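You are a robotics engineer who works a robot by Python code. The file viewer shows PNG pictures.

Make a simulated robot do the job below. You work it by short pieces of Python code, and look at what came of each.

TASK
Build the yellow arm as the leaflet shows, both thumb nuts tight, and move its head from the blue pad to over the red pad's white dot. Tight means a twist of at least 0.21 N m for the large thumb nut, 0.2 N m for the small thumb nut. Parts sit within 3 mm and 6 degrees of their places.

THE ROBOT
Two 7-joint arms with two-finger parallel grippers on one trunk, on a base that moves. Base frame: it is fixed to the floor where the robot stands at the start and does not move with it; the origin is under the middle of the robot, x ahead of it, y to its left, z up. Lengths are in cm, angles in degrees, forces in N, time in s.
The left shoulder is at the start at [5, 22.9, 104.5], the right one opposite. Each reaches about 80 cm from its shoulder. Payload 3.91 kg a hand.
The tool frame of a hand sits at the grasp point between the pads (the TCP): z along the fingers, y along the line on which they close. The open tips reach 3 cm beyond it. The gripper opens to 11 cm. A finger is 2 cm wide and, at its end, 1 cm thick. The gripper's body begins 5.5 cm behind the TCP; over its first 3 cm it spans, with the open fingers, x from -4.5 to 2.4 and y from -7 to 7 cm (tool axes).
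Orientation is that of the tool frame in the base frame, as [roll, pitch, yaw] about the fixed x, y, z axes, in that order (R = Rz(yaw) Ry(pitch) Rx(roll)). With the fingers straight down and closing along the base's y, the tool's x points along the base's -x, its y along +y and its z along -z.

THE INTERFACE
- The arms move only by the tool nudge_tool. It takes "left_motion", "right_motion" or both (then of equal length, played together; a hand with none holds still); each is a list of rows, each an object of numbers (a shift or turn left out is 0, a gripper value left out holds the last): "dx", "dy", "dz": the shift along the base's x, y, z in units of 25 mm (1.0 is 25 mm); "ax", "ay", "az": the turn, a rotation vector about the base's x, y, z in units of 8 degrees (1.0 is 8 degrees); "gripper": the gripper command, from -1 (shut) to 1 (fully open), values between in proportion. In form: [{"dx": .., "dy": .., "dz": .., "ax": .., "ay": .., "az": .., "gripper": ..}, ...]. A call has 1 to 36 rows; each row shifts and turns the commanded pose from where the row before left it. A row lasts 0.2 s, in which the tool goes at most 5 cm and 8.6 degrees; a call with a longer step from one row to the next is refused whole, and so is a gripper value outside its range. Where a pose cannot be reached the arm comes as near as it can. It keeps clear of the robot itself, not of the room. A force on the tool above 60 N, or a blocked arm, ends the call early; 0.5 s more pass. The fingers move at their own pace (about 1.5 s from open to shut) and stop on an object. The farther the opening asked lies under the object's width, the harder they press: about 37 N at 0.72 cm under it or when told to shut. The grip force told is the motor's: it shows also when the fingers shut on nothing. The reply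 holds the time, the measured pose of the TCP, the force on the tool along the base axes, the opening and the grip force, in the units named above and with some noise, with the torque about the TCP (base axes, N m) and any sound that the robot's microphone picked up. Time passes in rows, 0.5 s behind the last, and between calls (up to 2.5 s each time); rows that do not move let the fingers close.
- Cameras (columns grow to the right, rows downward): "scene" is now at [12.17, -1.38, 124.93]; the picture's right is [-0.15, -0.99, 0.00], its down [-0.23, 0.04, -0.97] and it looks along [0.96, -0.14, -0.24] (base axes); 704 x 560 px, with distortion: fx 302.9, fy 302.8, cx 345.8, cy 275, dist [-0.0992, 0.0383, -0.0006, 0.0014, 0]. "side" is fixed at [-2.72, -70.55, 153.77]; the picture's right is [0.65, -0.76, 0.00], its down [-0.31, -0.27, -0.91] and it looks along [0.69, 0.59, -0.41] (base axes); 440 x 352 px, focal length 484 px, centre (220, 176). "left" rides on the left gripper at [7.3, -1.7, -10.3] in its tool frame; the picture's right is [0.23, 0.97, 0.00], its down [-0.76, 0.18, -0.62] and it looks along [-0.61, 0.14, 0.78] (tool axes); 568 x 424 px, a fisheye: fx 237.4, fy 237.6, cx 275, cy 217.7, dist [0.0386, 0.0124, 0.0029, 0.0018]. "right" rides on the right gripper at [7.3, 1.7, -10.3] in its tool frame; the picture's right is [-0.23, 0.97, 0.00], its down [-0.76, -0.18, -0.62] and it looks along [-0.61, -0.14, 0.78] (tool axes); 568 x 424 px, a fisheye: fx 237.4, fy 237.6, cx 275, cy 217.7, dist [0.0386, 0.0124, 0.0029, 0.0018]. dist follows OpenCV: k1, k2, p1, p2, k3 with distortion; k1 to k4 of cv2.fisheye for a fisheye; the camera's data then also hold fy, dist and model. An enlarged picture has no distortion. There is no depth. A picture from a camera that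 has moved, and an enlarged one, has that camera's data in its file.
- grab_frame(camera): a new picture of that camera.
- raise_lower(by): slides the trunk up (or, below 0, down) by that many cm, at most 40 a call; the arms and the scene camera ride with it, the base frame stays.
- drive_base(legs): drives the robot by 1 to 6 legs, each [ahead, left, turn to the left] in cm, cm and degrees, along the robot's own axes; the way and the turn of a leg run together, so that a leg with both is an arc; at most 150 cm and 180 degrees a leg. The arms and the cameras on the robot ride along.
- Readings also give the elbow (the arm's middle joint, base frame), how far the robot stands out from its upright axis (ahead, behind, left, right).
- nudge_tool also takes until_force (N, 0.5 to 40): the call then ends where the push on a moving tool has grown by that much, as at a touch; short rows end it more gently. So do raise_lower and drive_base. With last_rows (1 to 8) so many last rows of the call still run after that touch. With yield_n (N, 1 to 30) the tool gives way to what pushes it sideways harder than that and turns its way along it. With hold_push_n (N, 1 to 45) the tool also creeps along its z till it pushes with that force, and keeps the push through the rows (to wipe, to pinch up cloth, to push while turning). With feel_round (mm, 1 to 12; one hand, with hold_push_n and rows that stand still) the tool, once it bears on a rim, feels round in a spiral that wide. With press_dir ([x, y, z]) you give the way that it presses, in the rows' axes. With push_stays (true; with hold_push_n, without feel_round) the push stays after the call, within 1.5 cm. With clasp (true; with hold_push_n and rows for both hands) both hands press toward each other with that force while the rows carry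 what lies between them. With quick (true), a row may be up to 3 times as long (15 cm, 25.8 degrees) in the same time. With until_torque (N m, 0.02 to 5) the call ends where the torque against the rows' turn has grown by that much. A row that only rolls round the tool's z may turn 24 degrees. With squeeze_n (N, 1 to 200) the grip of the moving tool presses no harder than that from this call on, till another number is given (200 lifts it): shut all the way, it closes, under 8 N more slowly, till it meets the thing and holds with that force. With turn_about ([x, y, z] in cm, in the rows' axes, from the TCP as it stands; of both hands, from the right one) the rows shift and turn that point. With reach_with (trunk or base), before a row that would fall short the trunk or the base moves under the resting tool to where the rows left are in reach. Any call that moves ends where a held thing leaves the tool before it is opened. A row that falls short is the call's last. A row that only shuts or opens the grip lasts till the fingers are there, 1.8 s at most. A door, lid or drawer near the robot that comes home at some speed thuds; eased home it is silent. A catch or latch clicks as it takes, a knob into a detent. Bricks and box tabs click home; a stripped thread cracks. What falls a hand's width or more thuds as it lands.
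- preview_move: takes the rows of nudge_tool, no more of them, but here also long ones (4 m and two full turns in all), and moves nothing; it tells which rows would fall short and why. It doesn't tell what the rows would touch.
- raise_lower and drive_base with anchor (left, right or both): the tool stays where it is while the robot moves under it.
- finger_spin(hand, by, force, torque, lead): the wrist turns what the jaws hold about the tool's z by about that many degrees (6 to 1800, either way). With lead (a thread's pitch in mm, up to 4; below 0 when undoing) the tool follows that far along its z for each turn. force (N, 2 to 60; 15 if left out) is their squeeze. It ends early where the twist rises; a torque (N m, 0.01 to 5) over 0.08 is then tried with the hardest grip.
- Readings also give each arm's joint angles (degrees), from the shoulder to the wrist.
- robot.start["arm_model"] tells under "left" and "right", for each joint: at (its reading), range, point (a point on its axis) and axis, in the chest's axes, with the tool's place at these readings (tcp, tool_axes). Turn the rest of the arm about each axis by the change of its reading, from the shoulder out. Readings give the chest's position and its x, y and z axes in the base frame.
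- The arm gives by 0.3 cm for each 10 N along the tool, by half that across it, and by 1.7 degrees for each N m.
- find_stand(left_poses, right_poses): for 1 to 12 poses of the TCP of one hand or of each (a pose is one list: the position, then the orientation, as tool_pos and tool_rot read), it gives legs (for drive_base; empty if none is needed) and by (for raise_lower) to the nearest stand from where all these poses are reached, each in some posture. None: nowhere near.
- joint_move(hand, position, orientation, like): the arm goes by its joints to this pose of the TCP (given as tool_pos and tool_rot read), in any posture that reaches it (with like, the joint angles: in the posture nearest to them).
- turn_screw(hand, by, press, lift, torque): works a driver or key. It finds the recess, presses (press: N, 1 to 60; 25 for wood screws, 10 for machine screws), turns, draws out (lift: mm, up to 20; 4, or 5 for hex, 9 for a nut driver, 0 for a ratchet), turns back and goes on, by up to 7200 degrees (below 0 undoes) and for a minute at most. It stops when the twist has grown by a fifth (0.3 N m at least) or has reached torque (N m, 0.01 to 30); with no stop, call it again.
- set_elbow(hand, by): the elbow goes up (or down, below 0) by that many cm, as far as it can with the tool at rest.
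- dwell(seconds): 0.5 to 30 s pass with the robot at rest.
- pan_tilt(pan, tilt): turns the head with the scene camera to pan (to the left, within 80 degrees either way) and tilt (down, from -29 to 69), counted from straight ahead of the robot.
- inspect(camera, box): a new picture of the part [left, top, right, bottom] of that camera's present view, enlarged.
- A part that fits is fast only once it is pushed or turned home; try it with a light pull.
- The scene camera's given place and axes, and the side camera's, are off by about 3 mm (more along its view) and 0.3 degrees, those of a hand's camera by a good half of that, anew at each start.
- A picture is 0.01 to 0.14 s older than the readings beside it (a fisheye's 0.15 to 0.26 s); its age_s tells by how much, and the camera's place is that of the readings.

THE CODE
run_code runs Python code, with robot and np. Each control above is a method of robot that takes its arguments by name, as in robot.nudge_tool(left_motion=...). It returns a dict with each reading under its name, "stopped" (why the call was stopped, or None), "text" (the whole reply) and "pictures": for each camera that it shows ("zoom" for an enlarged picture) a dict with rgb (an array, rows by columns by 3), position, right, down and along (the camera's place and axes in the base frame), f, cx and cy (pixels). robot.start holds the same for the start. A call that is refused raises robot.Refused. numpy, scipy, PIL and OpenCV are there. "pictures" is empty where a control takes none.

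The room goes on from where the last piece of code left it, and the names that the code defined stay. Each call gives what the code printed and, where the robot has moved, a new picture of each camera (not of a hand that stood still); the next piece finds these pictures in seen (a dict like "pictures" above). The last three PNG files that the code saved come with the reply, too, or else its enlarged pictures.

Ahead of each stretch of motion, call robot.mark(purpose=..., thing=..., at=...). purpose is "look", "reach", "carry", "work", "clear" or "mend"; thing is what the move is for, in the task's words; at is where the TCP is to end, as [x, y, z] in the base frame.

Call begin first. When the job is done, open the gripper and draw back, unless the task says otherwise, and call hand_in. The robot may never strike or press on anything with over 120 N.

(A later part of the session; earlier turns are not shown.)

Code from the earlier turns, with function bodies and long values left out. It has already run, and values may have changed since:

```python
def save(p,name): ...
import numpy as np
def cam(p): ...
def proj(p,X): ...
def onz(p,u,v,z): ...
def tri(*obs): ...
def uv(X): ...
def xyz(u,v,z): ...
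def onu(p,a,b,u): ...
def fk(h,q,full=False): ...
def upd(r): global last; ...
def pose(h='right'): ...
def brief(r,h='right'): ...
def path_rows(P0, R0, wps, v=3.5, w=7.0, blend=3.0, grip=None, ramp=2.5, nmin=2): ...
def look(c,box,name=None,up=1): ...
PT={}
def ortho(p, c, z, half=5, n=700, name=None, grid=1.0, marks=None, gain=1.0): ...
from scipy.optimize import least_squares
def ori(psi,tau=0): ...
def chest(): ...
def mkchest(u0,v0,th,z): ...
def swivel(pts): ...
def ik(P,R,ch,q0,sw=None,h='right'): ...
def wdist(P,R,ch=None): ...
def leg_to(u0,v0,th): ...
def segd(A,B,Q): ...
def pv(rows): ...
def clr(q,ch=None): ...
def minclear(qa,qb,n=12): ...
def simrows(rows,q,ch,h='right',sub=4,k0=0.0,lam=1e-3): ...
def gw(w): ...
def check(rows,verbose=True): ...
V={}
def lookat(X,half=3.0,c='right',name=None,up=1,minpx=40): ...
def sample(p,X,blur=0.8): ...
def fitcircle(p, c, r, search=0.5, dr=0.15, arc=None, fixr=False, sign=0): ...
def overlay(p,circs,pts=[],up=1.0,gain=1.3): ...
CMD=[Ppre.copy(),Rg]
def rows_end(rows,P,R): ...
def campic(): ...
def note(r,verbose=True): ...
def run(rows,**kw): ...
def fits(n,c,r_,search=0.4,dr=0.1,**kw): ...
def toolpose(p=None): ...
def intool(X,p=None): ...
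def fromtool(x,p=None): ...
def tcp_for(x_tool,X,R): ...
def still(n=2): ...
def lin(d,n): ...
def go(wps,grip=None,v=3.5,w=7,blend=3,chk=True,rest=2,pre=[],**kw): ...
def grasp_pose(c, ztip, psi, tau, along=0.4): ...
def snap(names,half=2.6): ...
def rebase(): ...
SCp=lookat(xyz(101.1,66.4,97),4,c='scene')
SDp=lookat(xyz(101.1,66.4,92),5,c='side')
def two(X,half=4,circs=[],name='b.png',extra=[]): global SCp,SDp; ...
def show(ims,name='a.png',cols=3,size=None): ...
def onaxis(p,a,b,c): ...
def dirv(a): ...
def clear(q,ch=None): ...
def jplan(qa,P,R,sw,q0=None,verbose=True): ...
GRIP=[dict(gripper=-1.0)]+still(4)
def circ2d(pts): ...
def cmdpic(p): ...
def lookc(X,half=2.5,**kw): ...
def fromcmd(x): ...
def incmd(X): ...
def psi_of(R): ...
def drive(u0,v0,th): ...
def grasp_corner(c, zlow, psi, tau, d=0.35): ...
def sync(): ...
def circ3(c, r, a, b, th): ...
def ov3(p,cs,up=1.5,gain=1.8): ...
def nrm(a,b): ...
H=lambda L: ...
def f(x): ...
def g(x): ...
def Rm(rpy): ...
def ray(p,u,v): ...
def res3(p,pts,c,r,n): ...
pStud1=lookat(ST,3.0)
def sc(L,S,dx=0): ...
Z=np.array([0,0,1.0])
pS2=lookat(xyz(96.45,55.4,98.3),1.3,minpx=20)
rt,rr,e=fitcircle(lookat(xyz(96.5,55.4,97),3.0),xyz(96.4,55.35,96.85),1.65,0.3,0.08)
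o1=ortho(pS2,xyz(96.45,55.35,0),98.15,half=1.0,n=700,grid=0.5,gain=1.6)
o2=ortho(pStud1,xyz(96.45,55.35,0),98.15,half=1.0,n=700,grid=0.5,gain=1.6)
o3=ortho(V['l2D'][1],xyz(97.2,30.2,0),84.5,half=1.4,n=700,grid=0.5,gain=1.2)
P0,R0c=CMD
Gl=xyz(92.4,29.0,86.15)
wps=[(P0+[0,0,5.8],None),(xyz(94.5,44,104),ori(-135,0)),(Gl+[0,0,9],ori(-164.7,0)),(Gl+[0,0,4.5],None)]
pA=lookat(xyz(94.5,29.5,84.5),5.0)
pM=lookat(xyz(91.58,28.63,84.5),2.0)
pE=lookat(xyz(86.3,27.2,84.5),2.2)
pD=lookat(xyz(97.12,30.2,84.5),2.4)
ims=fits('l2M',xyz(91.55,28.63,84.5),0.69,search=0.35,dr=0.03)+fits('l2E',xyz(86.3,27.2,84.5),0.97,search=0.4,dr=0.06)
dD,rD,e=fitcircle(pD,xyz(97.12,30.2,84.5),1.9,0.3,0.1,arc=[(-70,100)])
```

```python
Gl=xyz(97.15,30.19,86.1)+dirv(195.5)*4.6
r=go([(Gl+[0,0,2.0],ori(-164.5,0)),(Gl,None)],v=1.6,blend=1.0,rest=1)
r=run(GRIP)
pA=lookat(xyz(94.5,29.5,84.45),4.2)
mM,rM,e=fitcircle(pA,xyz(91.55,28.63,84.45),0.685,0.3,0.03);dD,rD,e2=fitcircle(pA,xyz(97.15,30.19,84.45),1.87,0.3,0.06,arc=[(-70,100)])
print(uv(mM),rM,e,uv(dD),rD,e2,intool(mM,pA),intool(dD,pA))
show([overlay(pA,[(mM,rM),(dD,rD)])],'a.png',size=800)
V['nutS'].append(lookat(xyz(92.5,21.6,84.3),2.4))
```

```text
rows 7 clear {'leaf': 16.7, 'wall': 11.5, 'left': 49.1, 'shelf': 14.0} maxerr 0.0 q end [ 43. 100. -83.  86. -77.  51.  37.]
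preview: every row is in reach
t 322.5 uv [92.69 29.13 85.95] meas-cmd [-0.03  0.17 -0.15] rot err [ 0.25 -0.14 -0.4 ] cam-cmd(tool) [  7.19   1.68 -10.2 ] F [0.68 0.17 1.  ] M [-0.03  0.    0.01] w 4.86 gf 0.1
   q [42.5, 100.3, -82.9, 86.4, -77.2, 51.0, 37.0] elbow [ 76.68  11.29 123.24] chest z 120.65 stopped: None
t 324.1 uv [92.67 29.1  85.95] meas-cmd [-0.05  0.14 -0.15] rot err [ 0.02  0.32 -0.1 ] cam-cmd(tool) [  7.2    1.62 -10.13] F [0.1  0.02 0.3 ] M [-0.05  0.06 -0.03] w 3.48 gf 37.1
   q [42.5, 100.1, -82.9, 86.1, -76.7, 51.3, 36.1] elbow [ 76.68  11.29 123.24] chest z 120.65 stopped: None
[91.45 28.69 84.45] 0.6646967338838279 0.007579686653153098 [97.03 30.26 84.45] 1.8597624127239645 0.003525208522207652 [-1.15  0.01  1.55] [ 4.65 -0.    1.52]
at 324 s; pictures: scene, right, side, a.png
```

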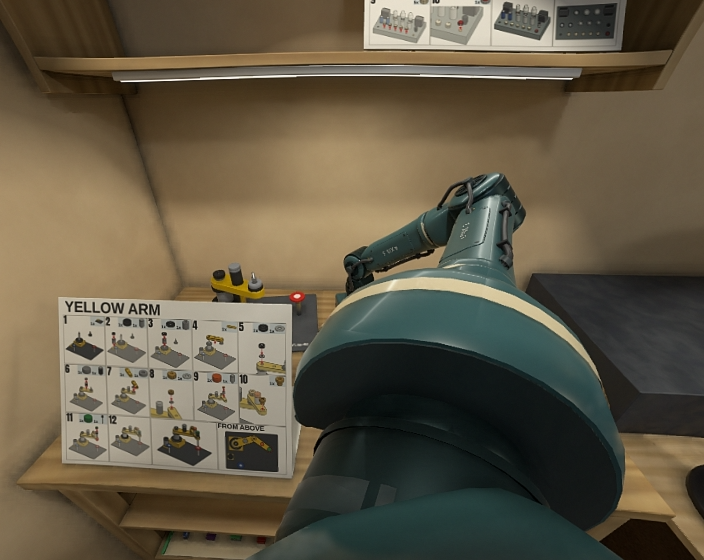

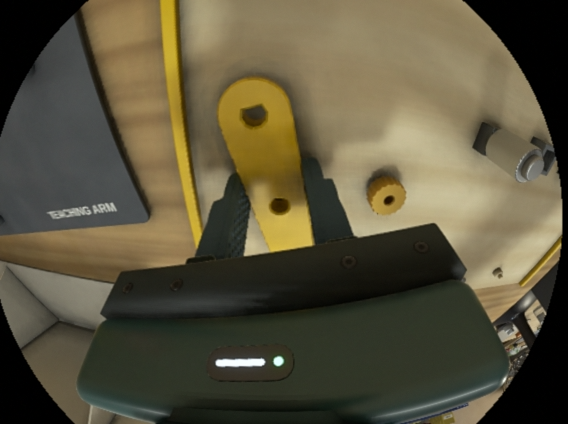

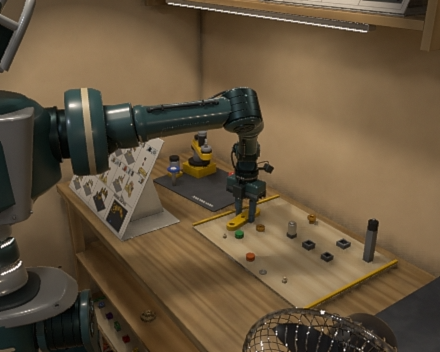

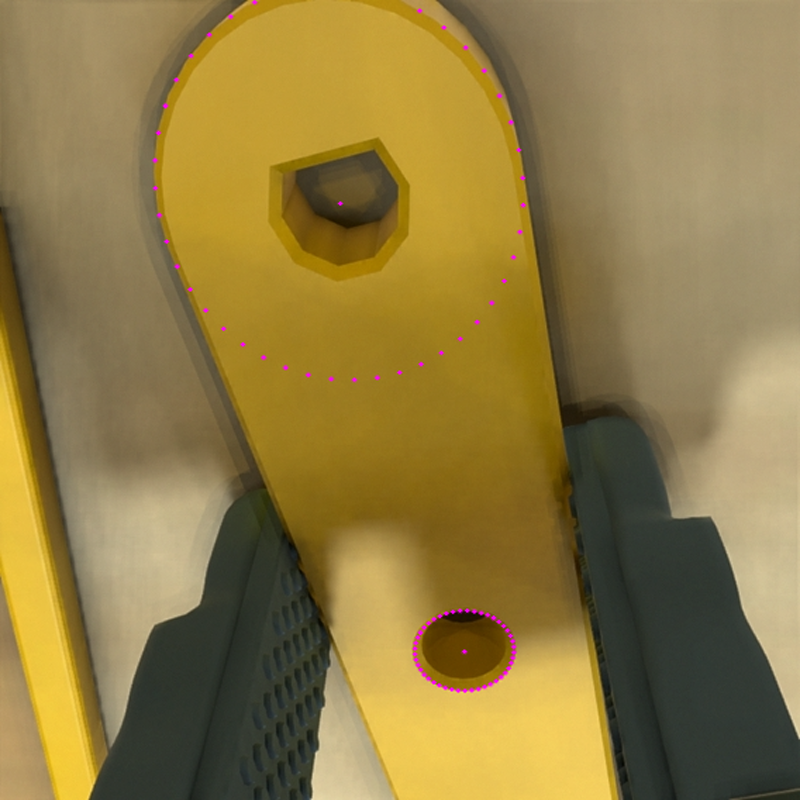

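```python
HELD={'D':np.array([4.65,0,1.53])}
Rp=ori(-216.9,0);STUD=xyz(96.45,55.33,99.55)
Pp=tcp_for(HELD['D'],STUD+[0,0,0.75+1.55],Rp);print(uv(Pp))
robot.mark(purpose='carry',thing='short link',at=list(Pp+[0,0,-3.4]))
P0=CMD[0]
wps=[(P0+[0,0,6],None),(xyz(92.3,40,103),ori(-190,0)),(Pp+xyz(0,-3.5,1.8),Rp),(Pp,None)]
r=go(wps,v=3.3,w=7,blend=2.5)
pB=lookat(fromcmd(HELD['D']),2.6)
dD,rD,e2=fitcircle(pB,fromtool(HELD['D'],pB),1.86,0.3,0.06,arc=[(-120,50)]);print(uv(dD),rD,e2,intool(dD,pB))
show([overlay(pB,[(dD,rD)],[STUD])],'a.png',size=800)
two(STUD+[0,0,0.3],4)
```

```text
[ 92.73  58.12 103.38]
rows 17 clear {'leaf': 4.7, 'wall': 11.5, 'left': 20.6, 'shelf': 10.8} maxerr 0.0 q end [  71.   56.  -50.   56. -113.  103.  100.]
preview: every row is in reach
t 327.7 uv [ 92.71  58.24 103.32] meas-cmd [-0.03  0.12 -0.06] rot err [-0.14 -0.02 -0.2 ] cam-cmd(tool) [  7.16   1.79 -10.32] F [ 1.09 -0.65 -0.9 ] M [ 0.   -0.02  0.05] w 3.48 gf 37.1
   q [70.5, 55.1, -48.0, 55.2, -114.4, 104.1, 100.1] elbow [ 77.6   33.09 115.76] chest z 121.04 stopped: None
[ 96.35  55.07 101.88] 1.7605411682751269 0.008286982515744003 [4.84 0.13 1.53]
at 328 s; pictures: scene, right, side, a.png, b.png
```

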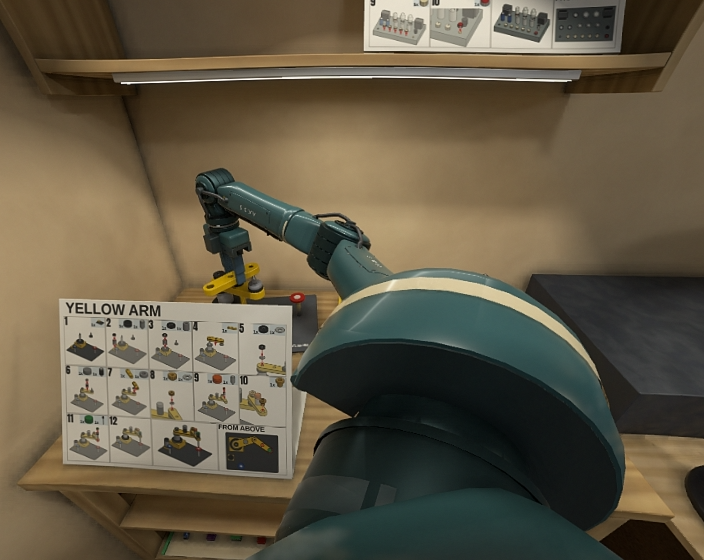

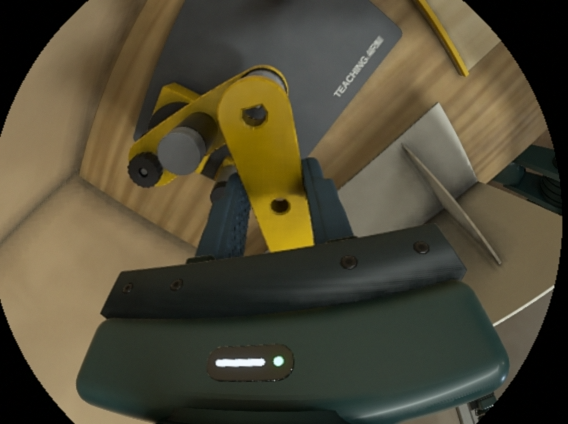

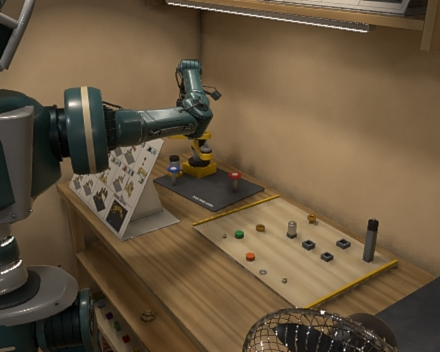

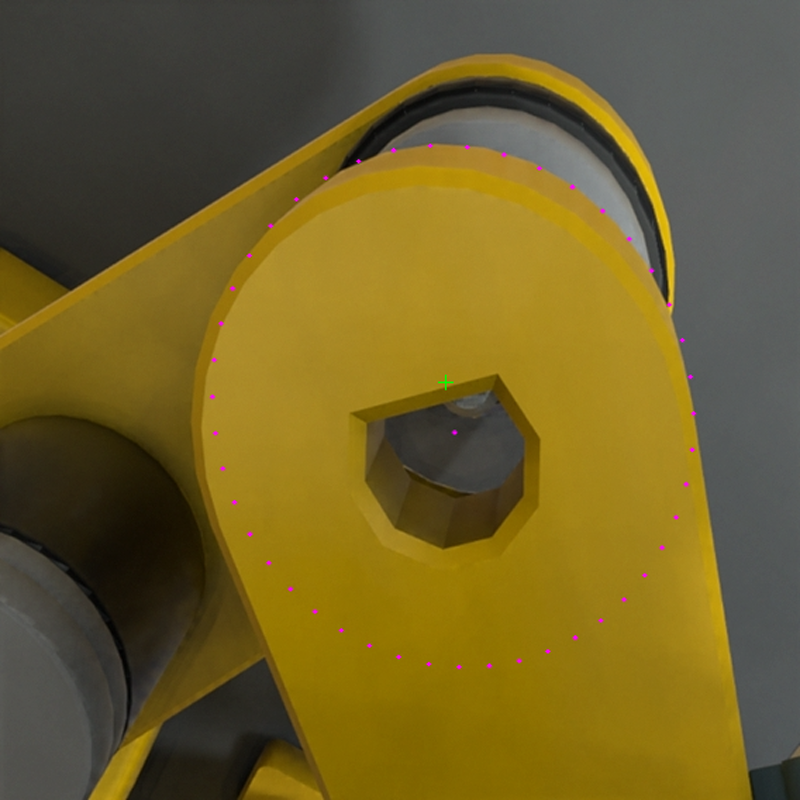

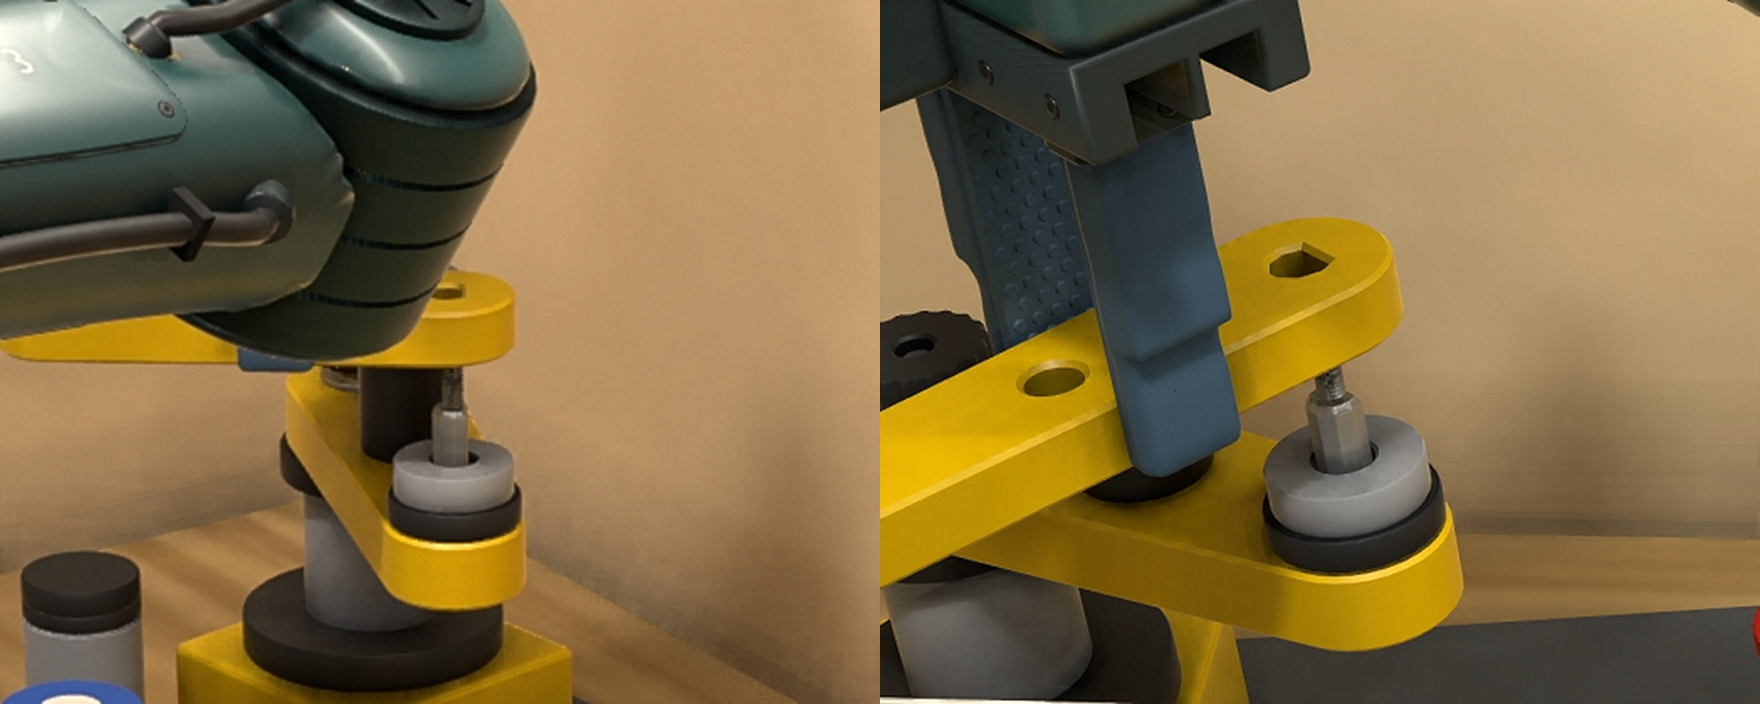

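```python
S8=800/568
zt=fromtool(HELD['D'],pB)[2]
vs=[onz(pB,*q,zt) for q in sc([(350,413),(498,374),(540,440),(540,502),(497,555),(440,568),(385,545),(352,485)],S8)]
vs=np.array([uv(v) for v in vs]);
s_=least_squares(lambda x:np.hypot(vs[:,0]-x[0],vs[:,1]-x[1])-x[2],[96.4,55.3,0.7]);print('hole',s_.x.round(3),zt,s_.fun.round(2))
print('flat normal',np.degrees(np.arctan2(*(vs[1]-vs[0])[[1,0]]))+90)
for zz in [99.4,99.6]: print('tip',uv(onz(pB,*sc([(469,396)],S8)[0],zz)))
rg=sc([(388,150),(420,122),(480,108),(540,122),(590,160),(625,210),(645,260)],S8)
s2=least_squares(lambda x:res3(pB,rg,xyz(x[0],x[1],96.7),1.66,Z),[96.4,55.3],diff_step=1e-4);print('ring',s2.x.round(2),s2.fun.round(2))
hS=704/SDp['rgb'].shape[0];w0=SDp['rgb'].shape[1]*hS;hC=704/SCp['rgb'].shape[0]
for nm,a,b in [('shoulder',(452,408),(1334,400)),('ringtop',(453,459),(1345,455)),('hole',(448,291),(1302,262))]:
    X,e=tri((SDp,*sc([a],hS)[0]),(SCp,*sc([b],hC,w0)[0]));print(nm,uv(X),e)
```

```text
hole [96.26 55.3   0.75] 101.88325923873926 [ 0.02  0.   -0.01  0.01 -0.    0.    0.01 -0.03]
flat normal -36.840972404385695
tip [96.21 55.32 99.4 ]
tip [96.22 55.28 99.6 ]
ring [96.33 55.13] [-0.04  0.01  0.03  0.02 -0.01 -0.02 -0.  ]
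shoulder [97.06 55.55 98.18] [0.14, 0.14]
ringtop [97.12 55.57 96.67] [0.19, 0.19]
hole [ 97.03  55.65 101.61] [0.14, 0.14]
at 328 s; pictures: none, as the robot has not moved
```

```python
rows=lin(xyz(0,-0.03,-1.6),4)+lin([0,0,-2.4],12)
r=run(rows,until_force=10)
two(STUD+[0,0,-1.5],4,extra=[overlay(lookat(STUD+[0,0,-1.3],2.6),[])])
```

```text
t 331.5 uv [ 92.76  58.1  100.08] meas-cmd [0.03 0.01 0.7 ] rot err [ 0.2  0.1 -0.4] cam-cmd(tool) [  7.37   1.69 -11.02] F [-0.31 -0.39  2.7 ] M [ 0.17 -0.05 -0.05] w 3.48 gf 37.4
   q [66.4, 55.4, -47.9, 55.3, -113.6, 99.8, 100.1] elbow [ 77.53  32.53 114.56] chest z 121.03 stopped: stopped in row 16 (right hand): the force on the tool changed by as much as was asked; the commanded pose now lies on the row's line, as far along as the tool got
   >> heard: snap
   >> stopped in row 16 (right hand): the force on the tool changed by as much as was asked; the commanded pose now lies on the row's line, as far along as the tool got
scaled 0.7711038961038961
at 332 s; pictures: scene, right, side, b.png
```

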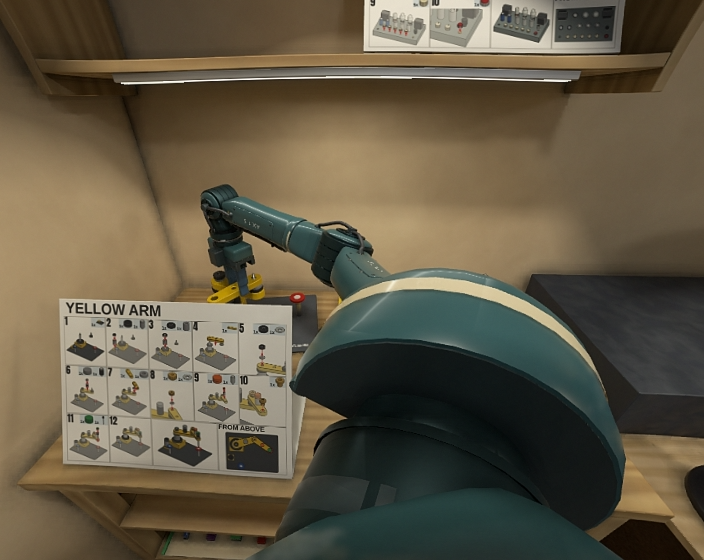

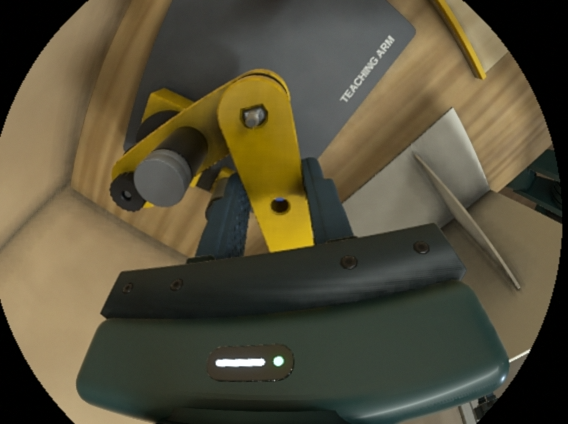

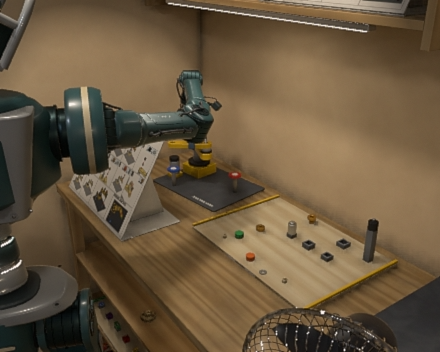

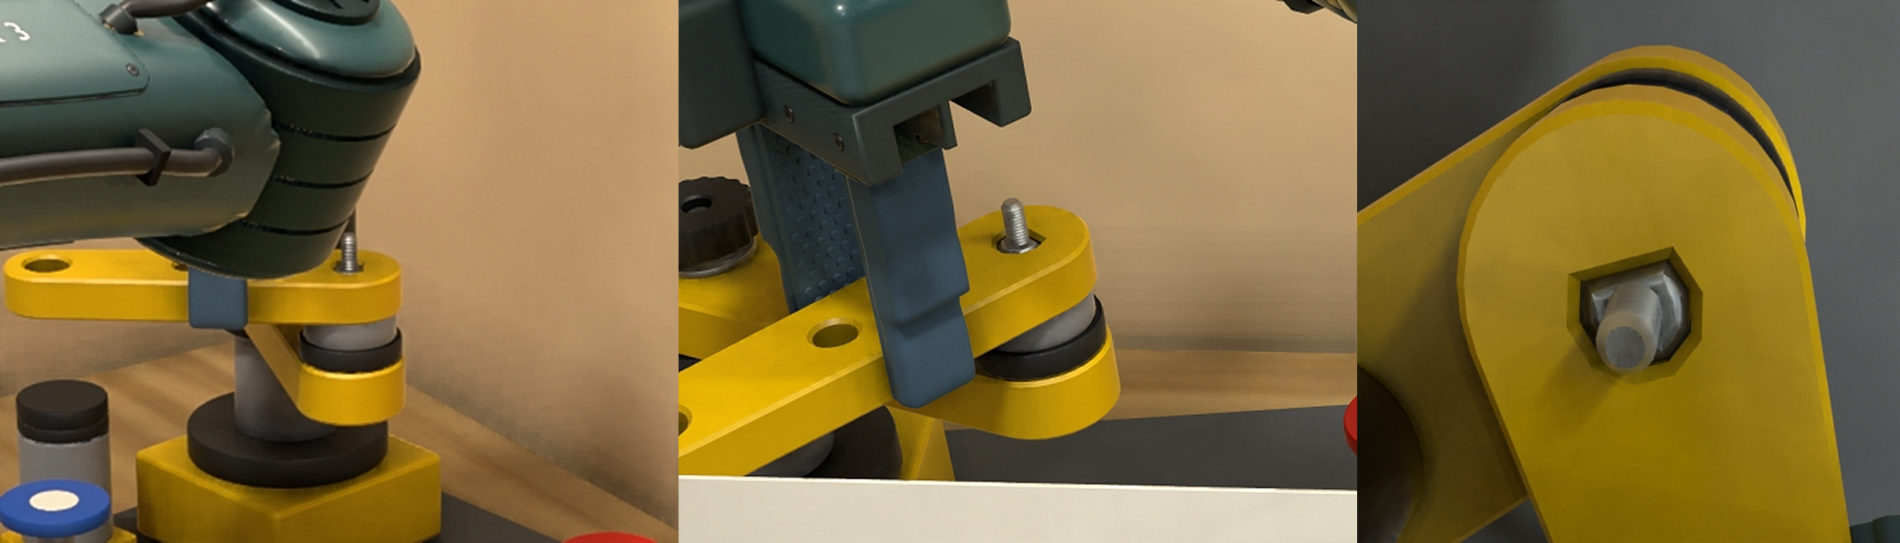

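```python
sync();P0,R0c=CMD
pLk=lookat(xyz(93.5,57.5,98.5),5.0)
W=xyz(80.4,5.9,83.05)
for psi in [-150,-170]:
    wps=[(P0+[0,0,5.0],None),(xyz(90,42,105),ori(-200,0)),(W+xyz(1,5,14),ori(psi,0)),(W+[0,0,6.5],None)]
    rows=path_rows(P0,R0c,wps,v=4.0,w=7.5,blend=3)+still(2)
    check(rows);pv(rows)
rows2=rows+lin([0,0,-3.6],3);check(rows2);pv(rows2)
```

```text
rows 21 clear {'leaf': 4.1, 'wall': 14.3, 'left': 20.7, 'shelf': 10.3} maxerr 0.0 q end [  66.  141. -116.  108.  -82.   45.   -0.]
preview: every row is in reach
rows 21 clear {'leaf': 4.1, 'wall': 14.3, 'left': 20.7, 'shelf': 10.3} maxerr 0.0 q end [  65.  141. -117.  108.  -81.   44.   19.]
preview: every row is in reach
rows 24 clear {'leaf': 4.1, 'wall': 14.3, 'left': 20.7, 'shelf': 10.3} maxerr 0.0 q end [  68.  136. -123.  105.  -84.   40.   21.]
preview: every row is in reach
at 332 s; pictures: scene, side, 882_zoom.png
```

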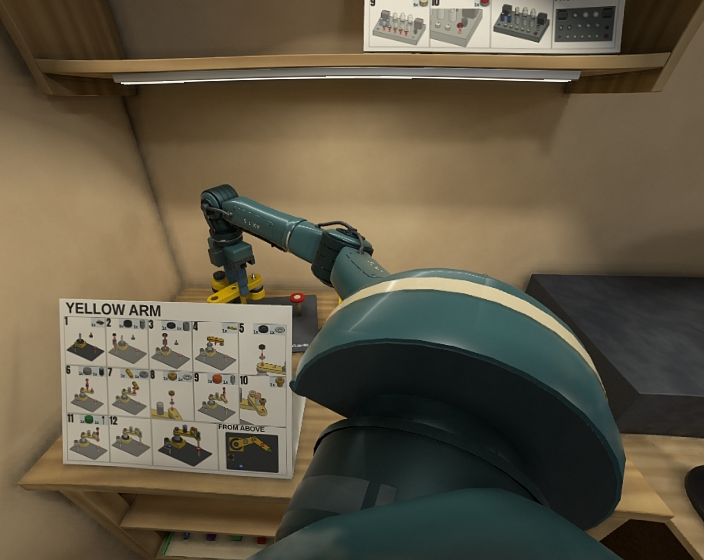

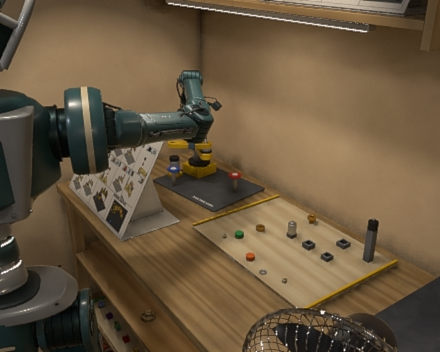

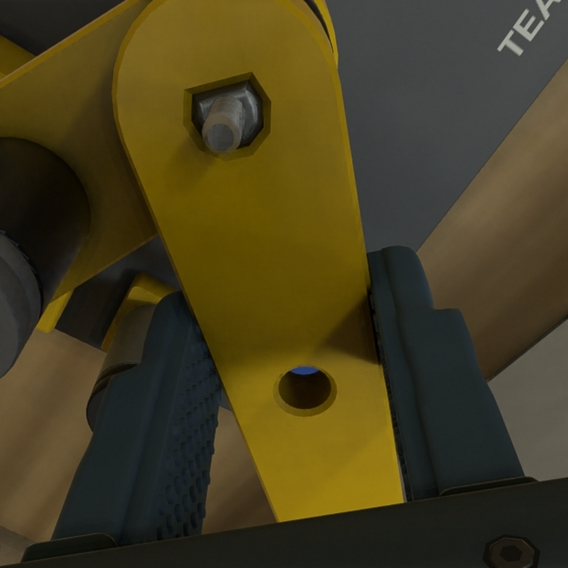

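```python
robot.mark(purpose='clear',thing='short link',at=list(P0+[0,0,5]))
r=run([dict(gripper=gw(4.7))])
psi=-155
wps=[(P0+[0,0,5.0],None),(xyz(90,42,105),ori(-200,0)),(W+xyz(1,5,14),ori(psi,0)),(W+[0,0,6.3],None)]
rows=path_rows(P0,R0c,wps,v=4.0,w=7.5,blend=3)+still(2);rows[8]['gripper']=gw(3.3)
robot.mark(purpose='reach',thing='small washer',at=list(W+[0,0,2.9]))
r=run(rows);sync()
pW=lookat(W,2.4)
cw,rw,e=fitcircle(pW,W,1.0,0.6,0.1);print(uv(cw),rw,e)
ch,rh,e=fitcircle(pW,cw,0.35,0.15,0.1);print(uv(ch),rh,e)
V['capO']=[lookat(xyz(81.5,12.2,84.1),2.4)]
show([overlay(pW,[(cw,rw),(ch,rh)]),V['capO'][0]['rgb']],'a.png',size=700)
```

```text
t 332.2 uv [ 92.71  58.04 100.05] meas-cmd [-0.07 -0.06 -0.07] rot err [-0.    0.08 -0.15] cam-cmd(tool) [  7.33   1.78 -10.16] F [-0.22  0.05 -0.2 ] M [-0.   -0.03 -0.03] w 4.68 gf 0.0
   q [66.2, 55.5, -47.9, 55.5, -113.5, 99.7, 100.2] elbow [ 77.46  32.36 114.48] chest z 121.04 stopped: None
t 336.4 uv [80.3   5.96 89.22] meas-cmd [-0.1   0.06 -0.13] rot err [-0.19 -0.31 -0.  ] cam-cmd(tool) [  7.3    1.64 -10.28] F [-0.46  0.19 -0.5 ] M [ 0.01  0.   -0.01] w 3.28 gf 0.0
   q [59.8, 137.9, -117.2, 108.4, -78.0, 38.7, 4.0] elbow [ 62.45  -1.54 131.3 ] chest z 121.14 stopped: None
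[80.2   5.7  83.05] 0.9589163142431711 0.001705427543331374
[80.2   5.7  83.05] 0.41162714327178834 0.000843474567478479
at 336 s; pictures: scene, right, side, a.png
```

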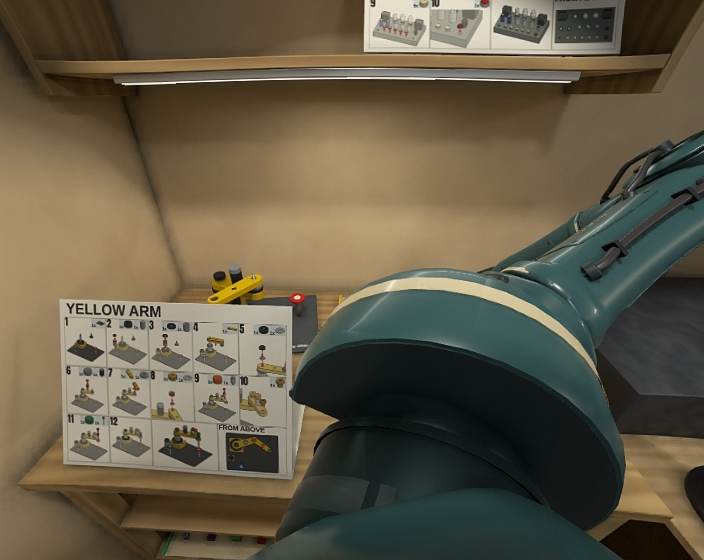

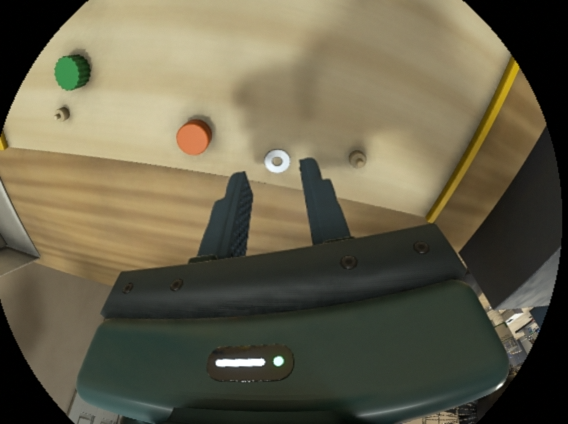

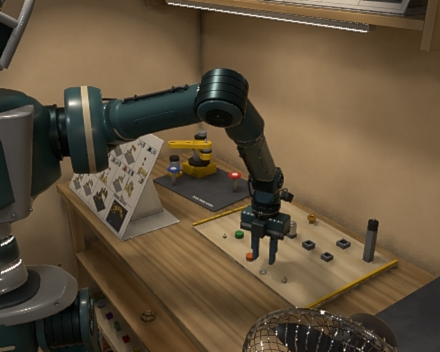

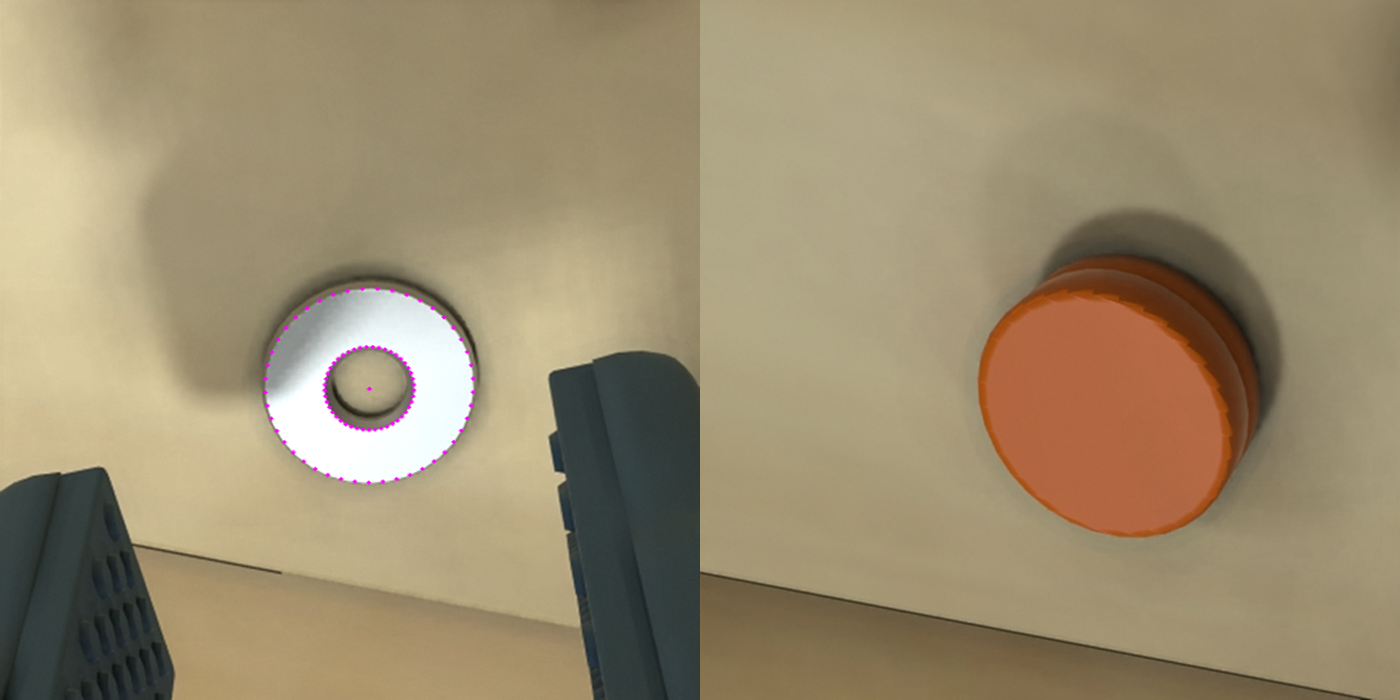

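```python
Wc=fromcmd(intool(cw,pW));print(uv(Wc))
Wc=(Wc+cw)/2
G=np.array([Wc[0],Wc[1],86.35])
rows=path_rows(*CMD,[(G+[0,0,1.2],ori(psi,0)),(G,None)],v=1.2,w=7,blend=0.6)+lin([0,0,-0.8],8)
r=run(rows,until_force=2.5)
if r['stopped']:
    r=run([dict(gripper=-1.0)]+still(5),hold_push_n=2,squeeze_n=15)
    sync()
pW2=lookat(W,2.2)
cw2,rw,e=fitcircle(pW2,fromtool([0,0,2.82],pW2),0.96,0.4,0.05);print(uv(cw2),rw,e,intool(cw2,pW2))
V['capO'].append(lookat(xyz(81.5,12.2,84.1),2.4))
show([overlay(pW2,[(cw2,rw)]),lookat(W,3,c='side')['rgb']],'a.png',size=700)
```

```text
[80.15  5.72 82.99]
t 339.7 uv [80.1   5.67 85.83] meas-cmd [-0.07 -0.04  0.28] rot err [-0.04  0.31  0.1 ] cam-cmd(tool) [  7.39   1.67 -10.68] F [ 0.36 -0.63 -1.  ] M [ 0.01 -0.02 -0.02] w 3.28 gf 0.0
   q [62.3, 133.3, -123.5, 105.1, -79.0, 34.4, 4.7] elbow [ 64.64  -1.08 129.47] chest z 121.14 stopped: stopped in row 12 (right hand): the force on the tool changed by as much as was asked; the commanded pose now lies on the row's line, as far along as the tool got
   >> stopped in row 12 (right hand): the force on the tool changed by as much as was asked; the commanded pose now lies on the row's line, as far along as the tool got
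t 342.2 uv [80.09  5.71 85.82] meas-cmd [-0.01  0.04 -0.01] rot err [0.01 0.22 0.1 ] cam-cmd(tool) [  7.48   1.63 -10.4 ] F [-0.51 -0.44  2.7 ] M [ 0.   -0.01  0.03] w 1.9 gf 13.2
   q [62.2, 133.2, -123.5, 105.2, -79.0, 34.3, 4.9] elbow [ 64.31  -0.87 129.58] chest z 121.14 stopped: None
[80.3   5.8  83.15] 0.9536943753397636 0.0029063669135629055 [0.09 0.   2.82]
at 342 s; pictures: scene, right, side, a.png
```

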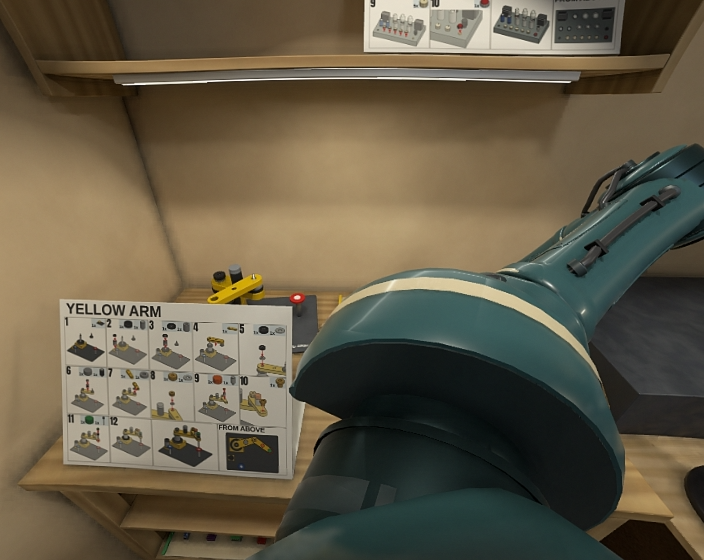

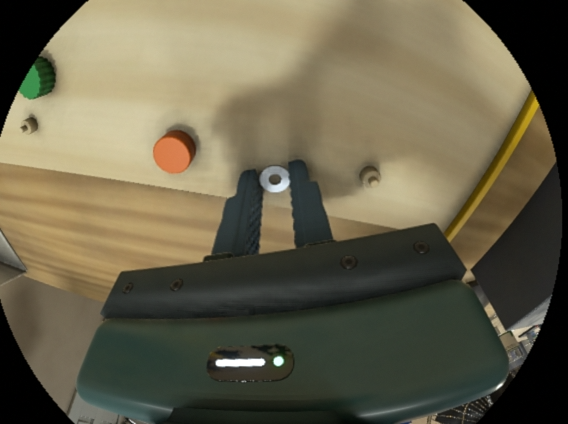

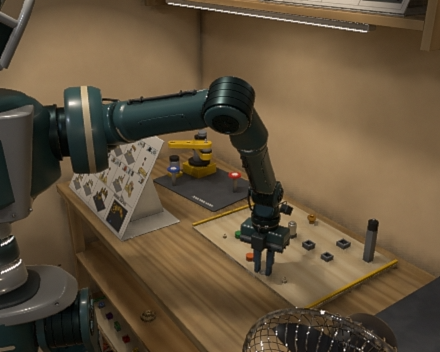

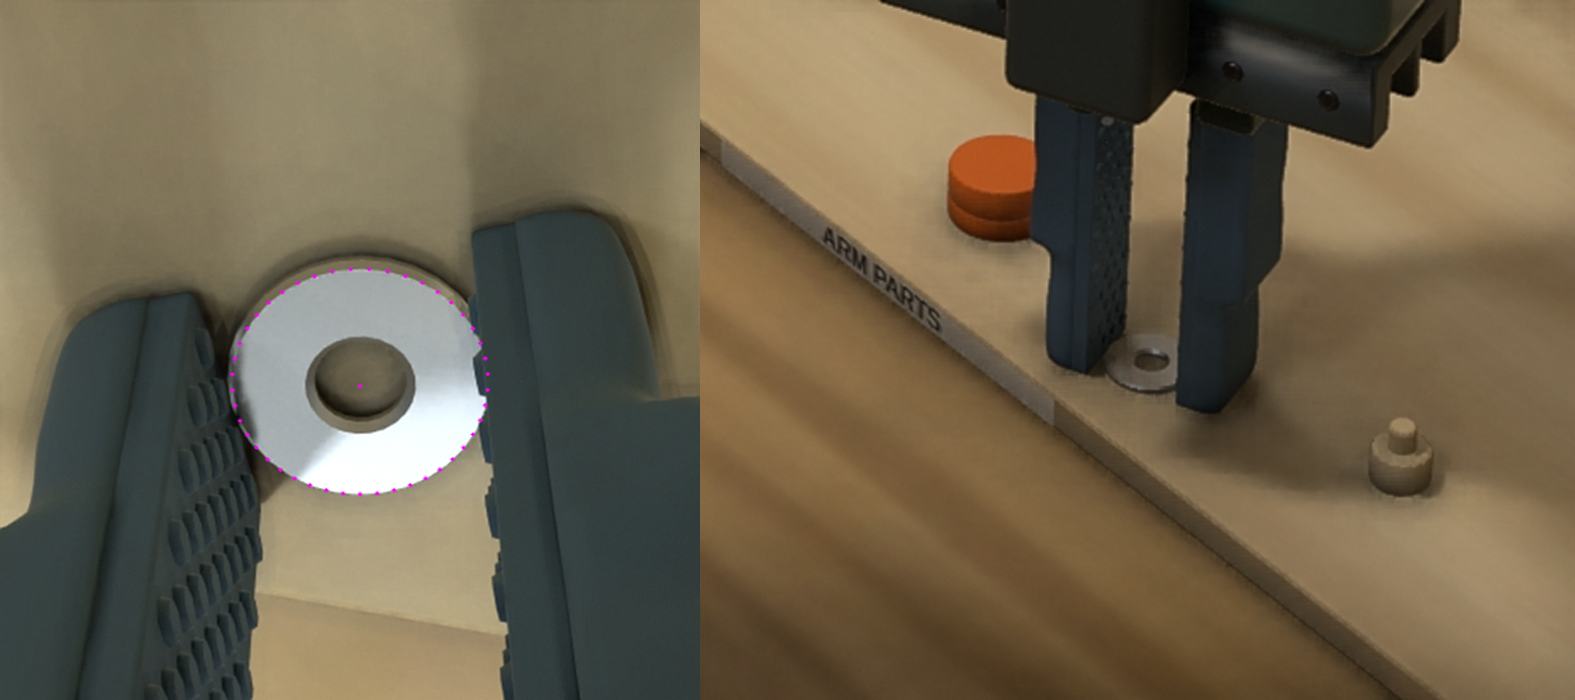

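```python
HELD={'top':np.array([0.09,0,2.82])}
STUD=xyz(96.45,55.35,99.7)
Rp=ori(-110,0);Pp=tcp_for(HELD['top'],STUD+[0,0,0.75],Rp)
robot.mark(purpose='carry',thing='small washer',at=list(Pp+[0,0,-1.7]))
P0=CMD[0]
wps=[(P0+[0,0,6],None),(xyz(88,32,103),ori(-130,0)),(Pp+xyz(-1,-3.5,1.6),Rp),(Pp,None)]
r=go(wps,v=3.6,w=7,blend=2.5)
pW3=lookat(fromcmd(HELD['top']),2.2)
cw3,rw,e=fitcircle(pW3,fromtool(HELD['top'],pW3),0.955,0.3,0.05);print(uv(cw3),rw,e,intool(cw3,pW3))
show([overlay(pW3,[(cw3,rw)],[STUD])],'a.png',size=800)
two(STUD,3)
```

```text
rows 22 clear {'leaf': 5.1, 'wall': 10.7, 'left': 21.1, 'shelf': 10.9} maxerr 0.0 q end [  70.   56.  -44.   48. -118.  103.  -15.]
preview: every row is in reach
t 346.7 uv [ 96.54  55.39 103.29] meas-cmd [0.12 0.12 0.02] rot err [-0.03  0.22 -0.  ] cam-cmd(tool) [  7.2    1.88 -10.22] F [-0.68 -0.58 -1.1 ] M [-0.01 -0.    0.  ] w 1.9 gf 13.0
   q [71.5, 56.6, -46.9, 48.0, -116.3, 102.9, -15.4] elbow [ 78.08  32.38 116.6 ] chest z 120.9 stopped: None
[ 96.58  55.19 100.41] 0.9529211990558103 0.0036611656265761374 [0.1  0.   2.82]
at 347 s; pictures: scene, right, side, a.png, b.png
```

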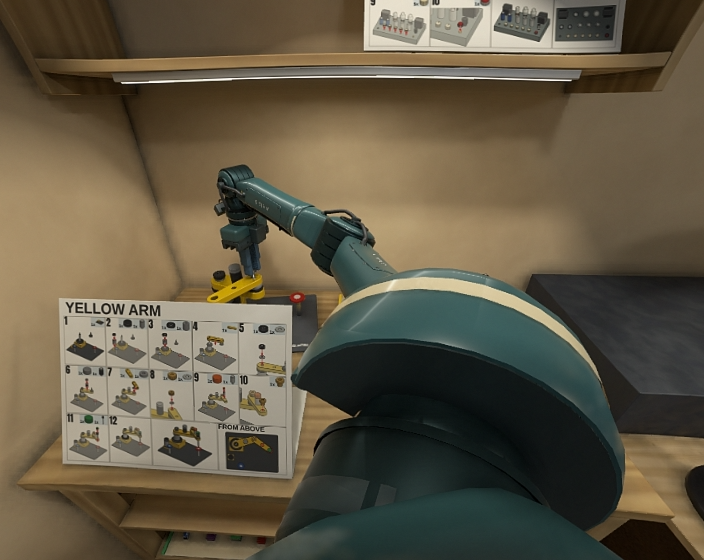

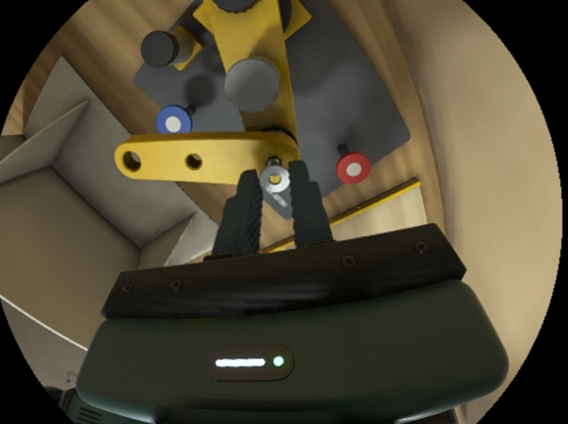

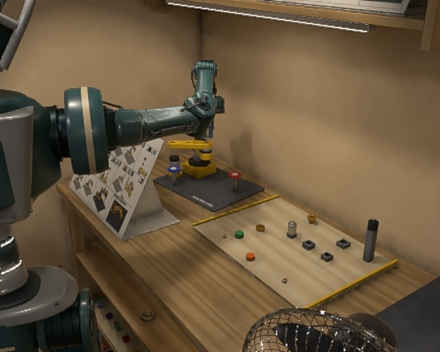

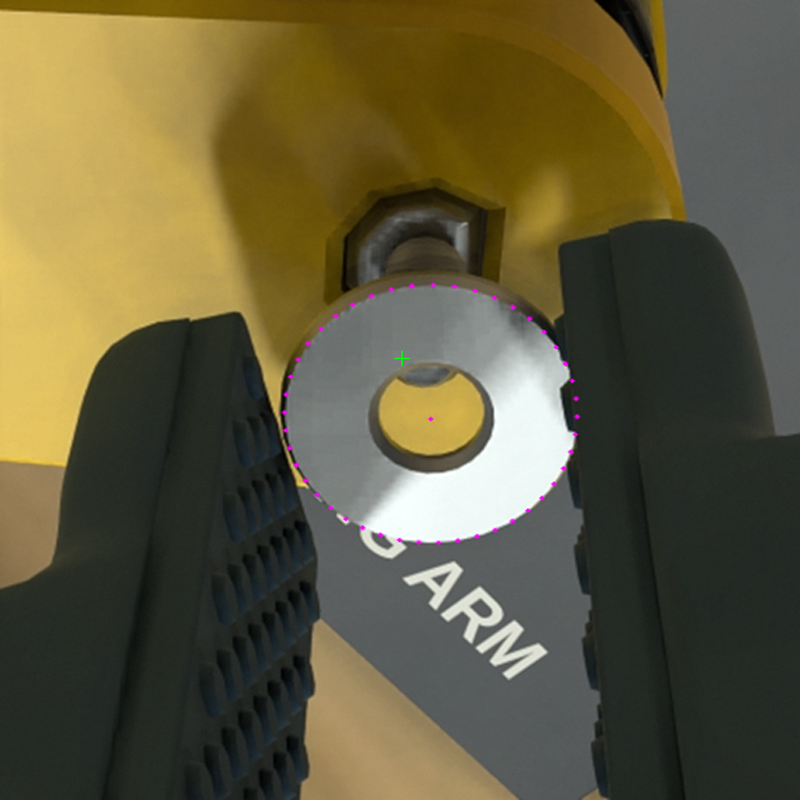

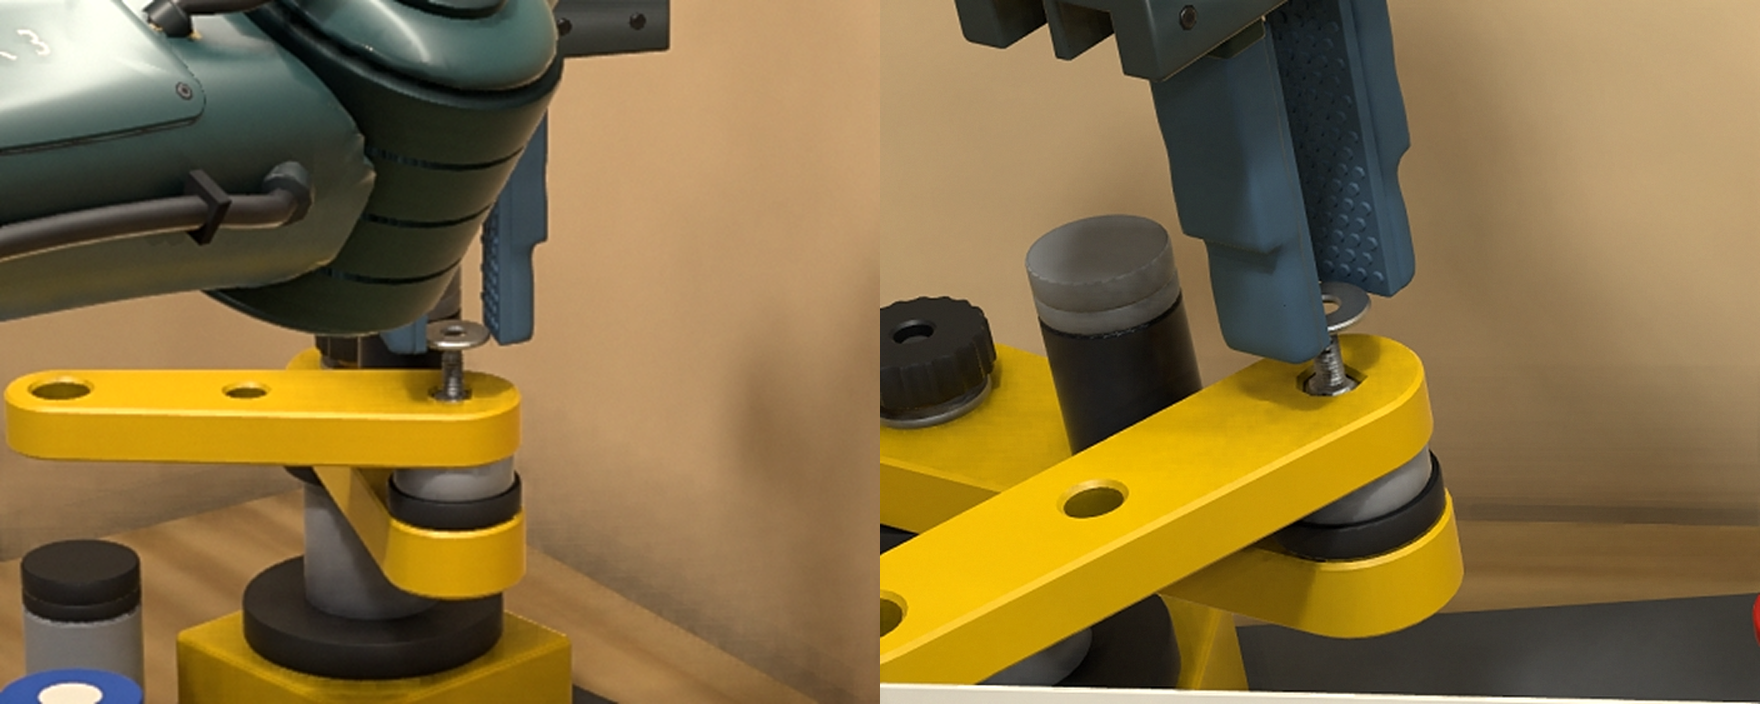

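```python
for zz in [98.45,98.6]:
    vs=np.array([uv(onz(pW3,*q,zz)) for q in sc([(327,237),(368,197),(433,178),(505,208),(327,300)],S8)])
    s_=least_squares(lambda x:np.hypot(vs[:,0]-x[0],vs[:,1]-x[1])-0.745,[96.5,55.3]);print(zz,'D-hole',s_.x.round(3),s_.fun.round(2))
for zz in [99.6,99.75,99.9]: print(zz,'tip',uv(onz(pW3,*sc([(428,385)],S8)[0],zz)-dirv(-110)*0.18))
print('washer',uv(cw3))
pa=lookat(STUD,1.0,c='scene');pb=lookat(STUD,1.0,c='side')
ims=[]
for p_ in [pa,pb]:
    q=proj(p_,STUD);h=110 if p_ is pa else 60
    im=p_['rgb'][int(q[1]-h):int(q[1]+h),int(q[0]-h):int(q[0]+h)];ims.append(np.clip(im*1.5,0,255).astype(np.uint8));print(int(q[0]-h),int(q[1]-h),h)
show(ims,'a.png',size=880)
```

```text
98.45 D-hole [96.59 55.26] [ 0.02 -0.02 -0.    0.01 -0.  ]
98.6 D-hole [96.63 55.31] [ 0.02 -0.02 -0.    0.01 -0.01]
99.6 tip [96.52 55.21 99.6 ]
99.75 tip [96.57 55.28 99.75]
99.9 tip [96.61 55.35 99.9 ]
washer [ 96.58  55.19 100.41]
243 167 110
159 113 60
at 347 s; pictures: a.png
```

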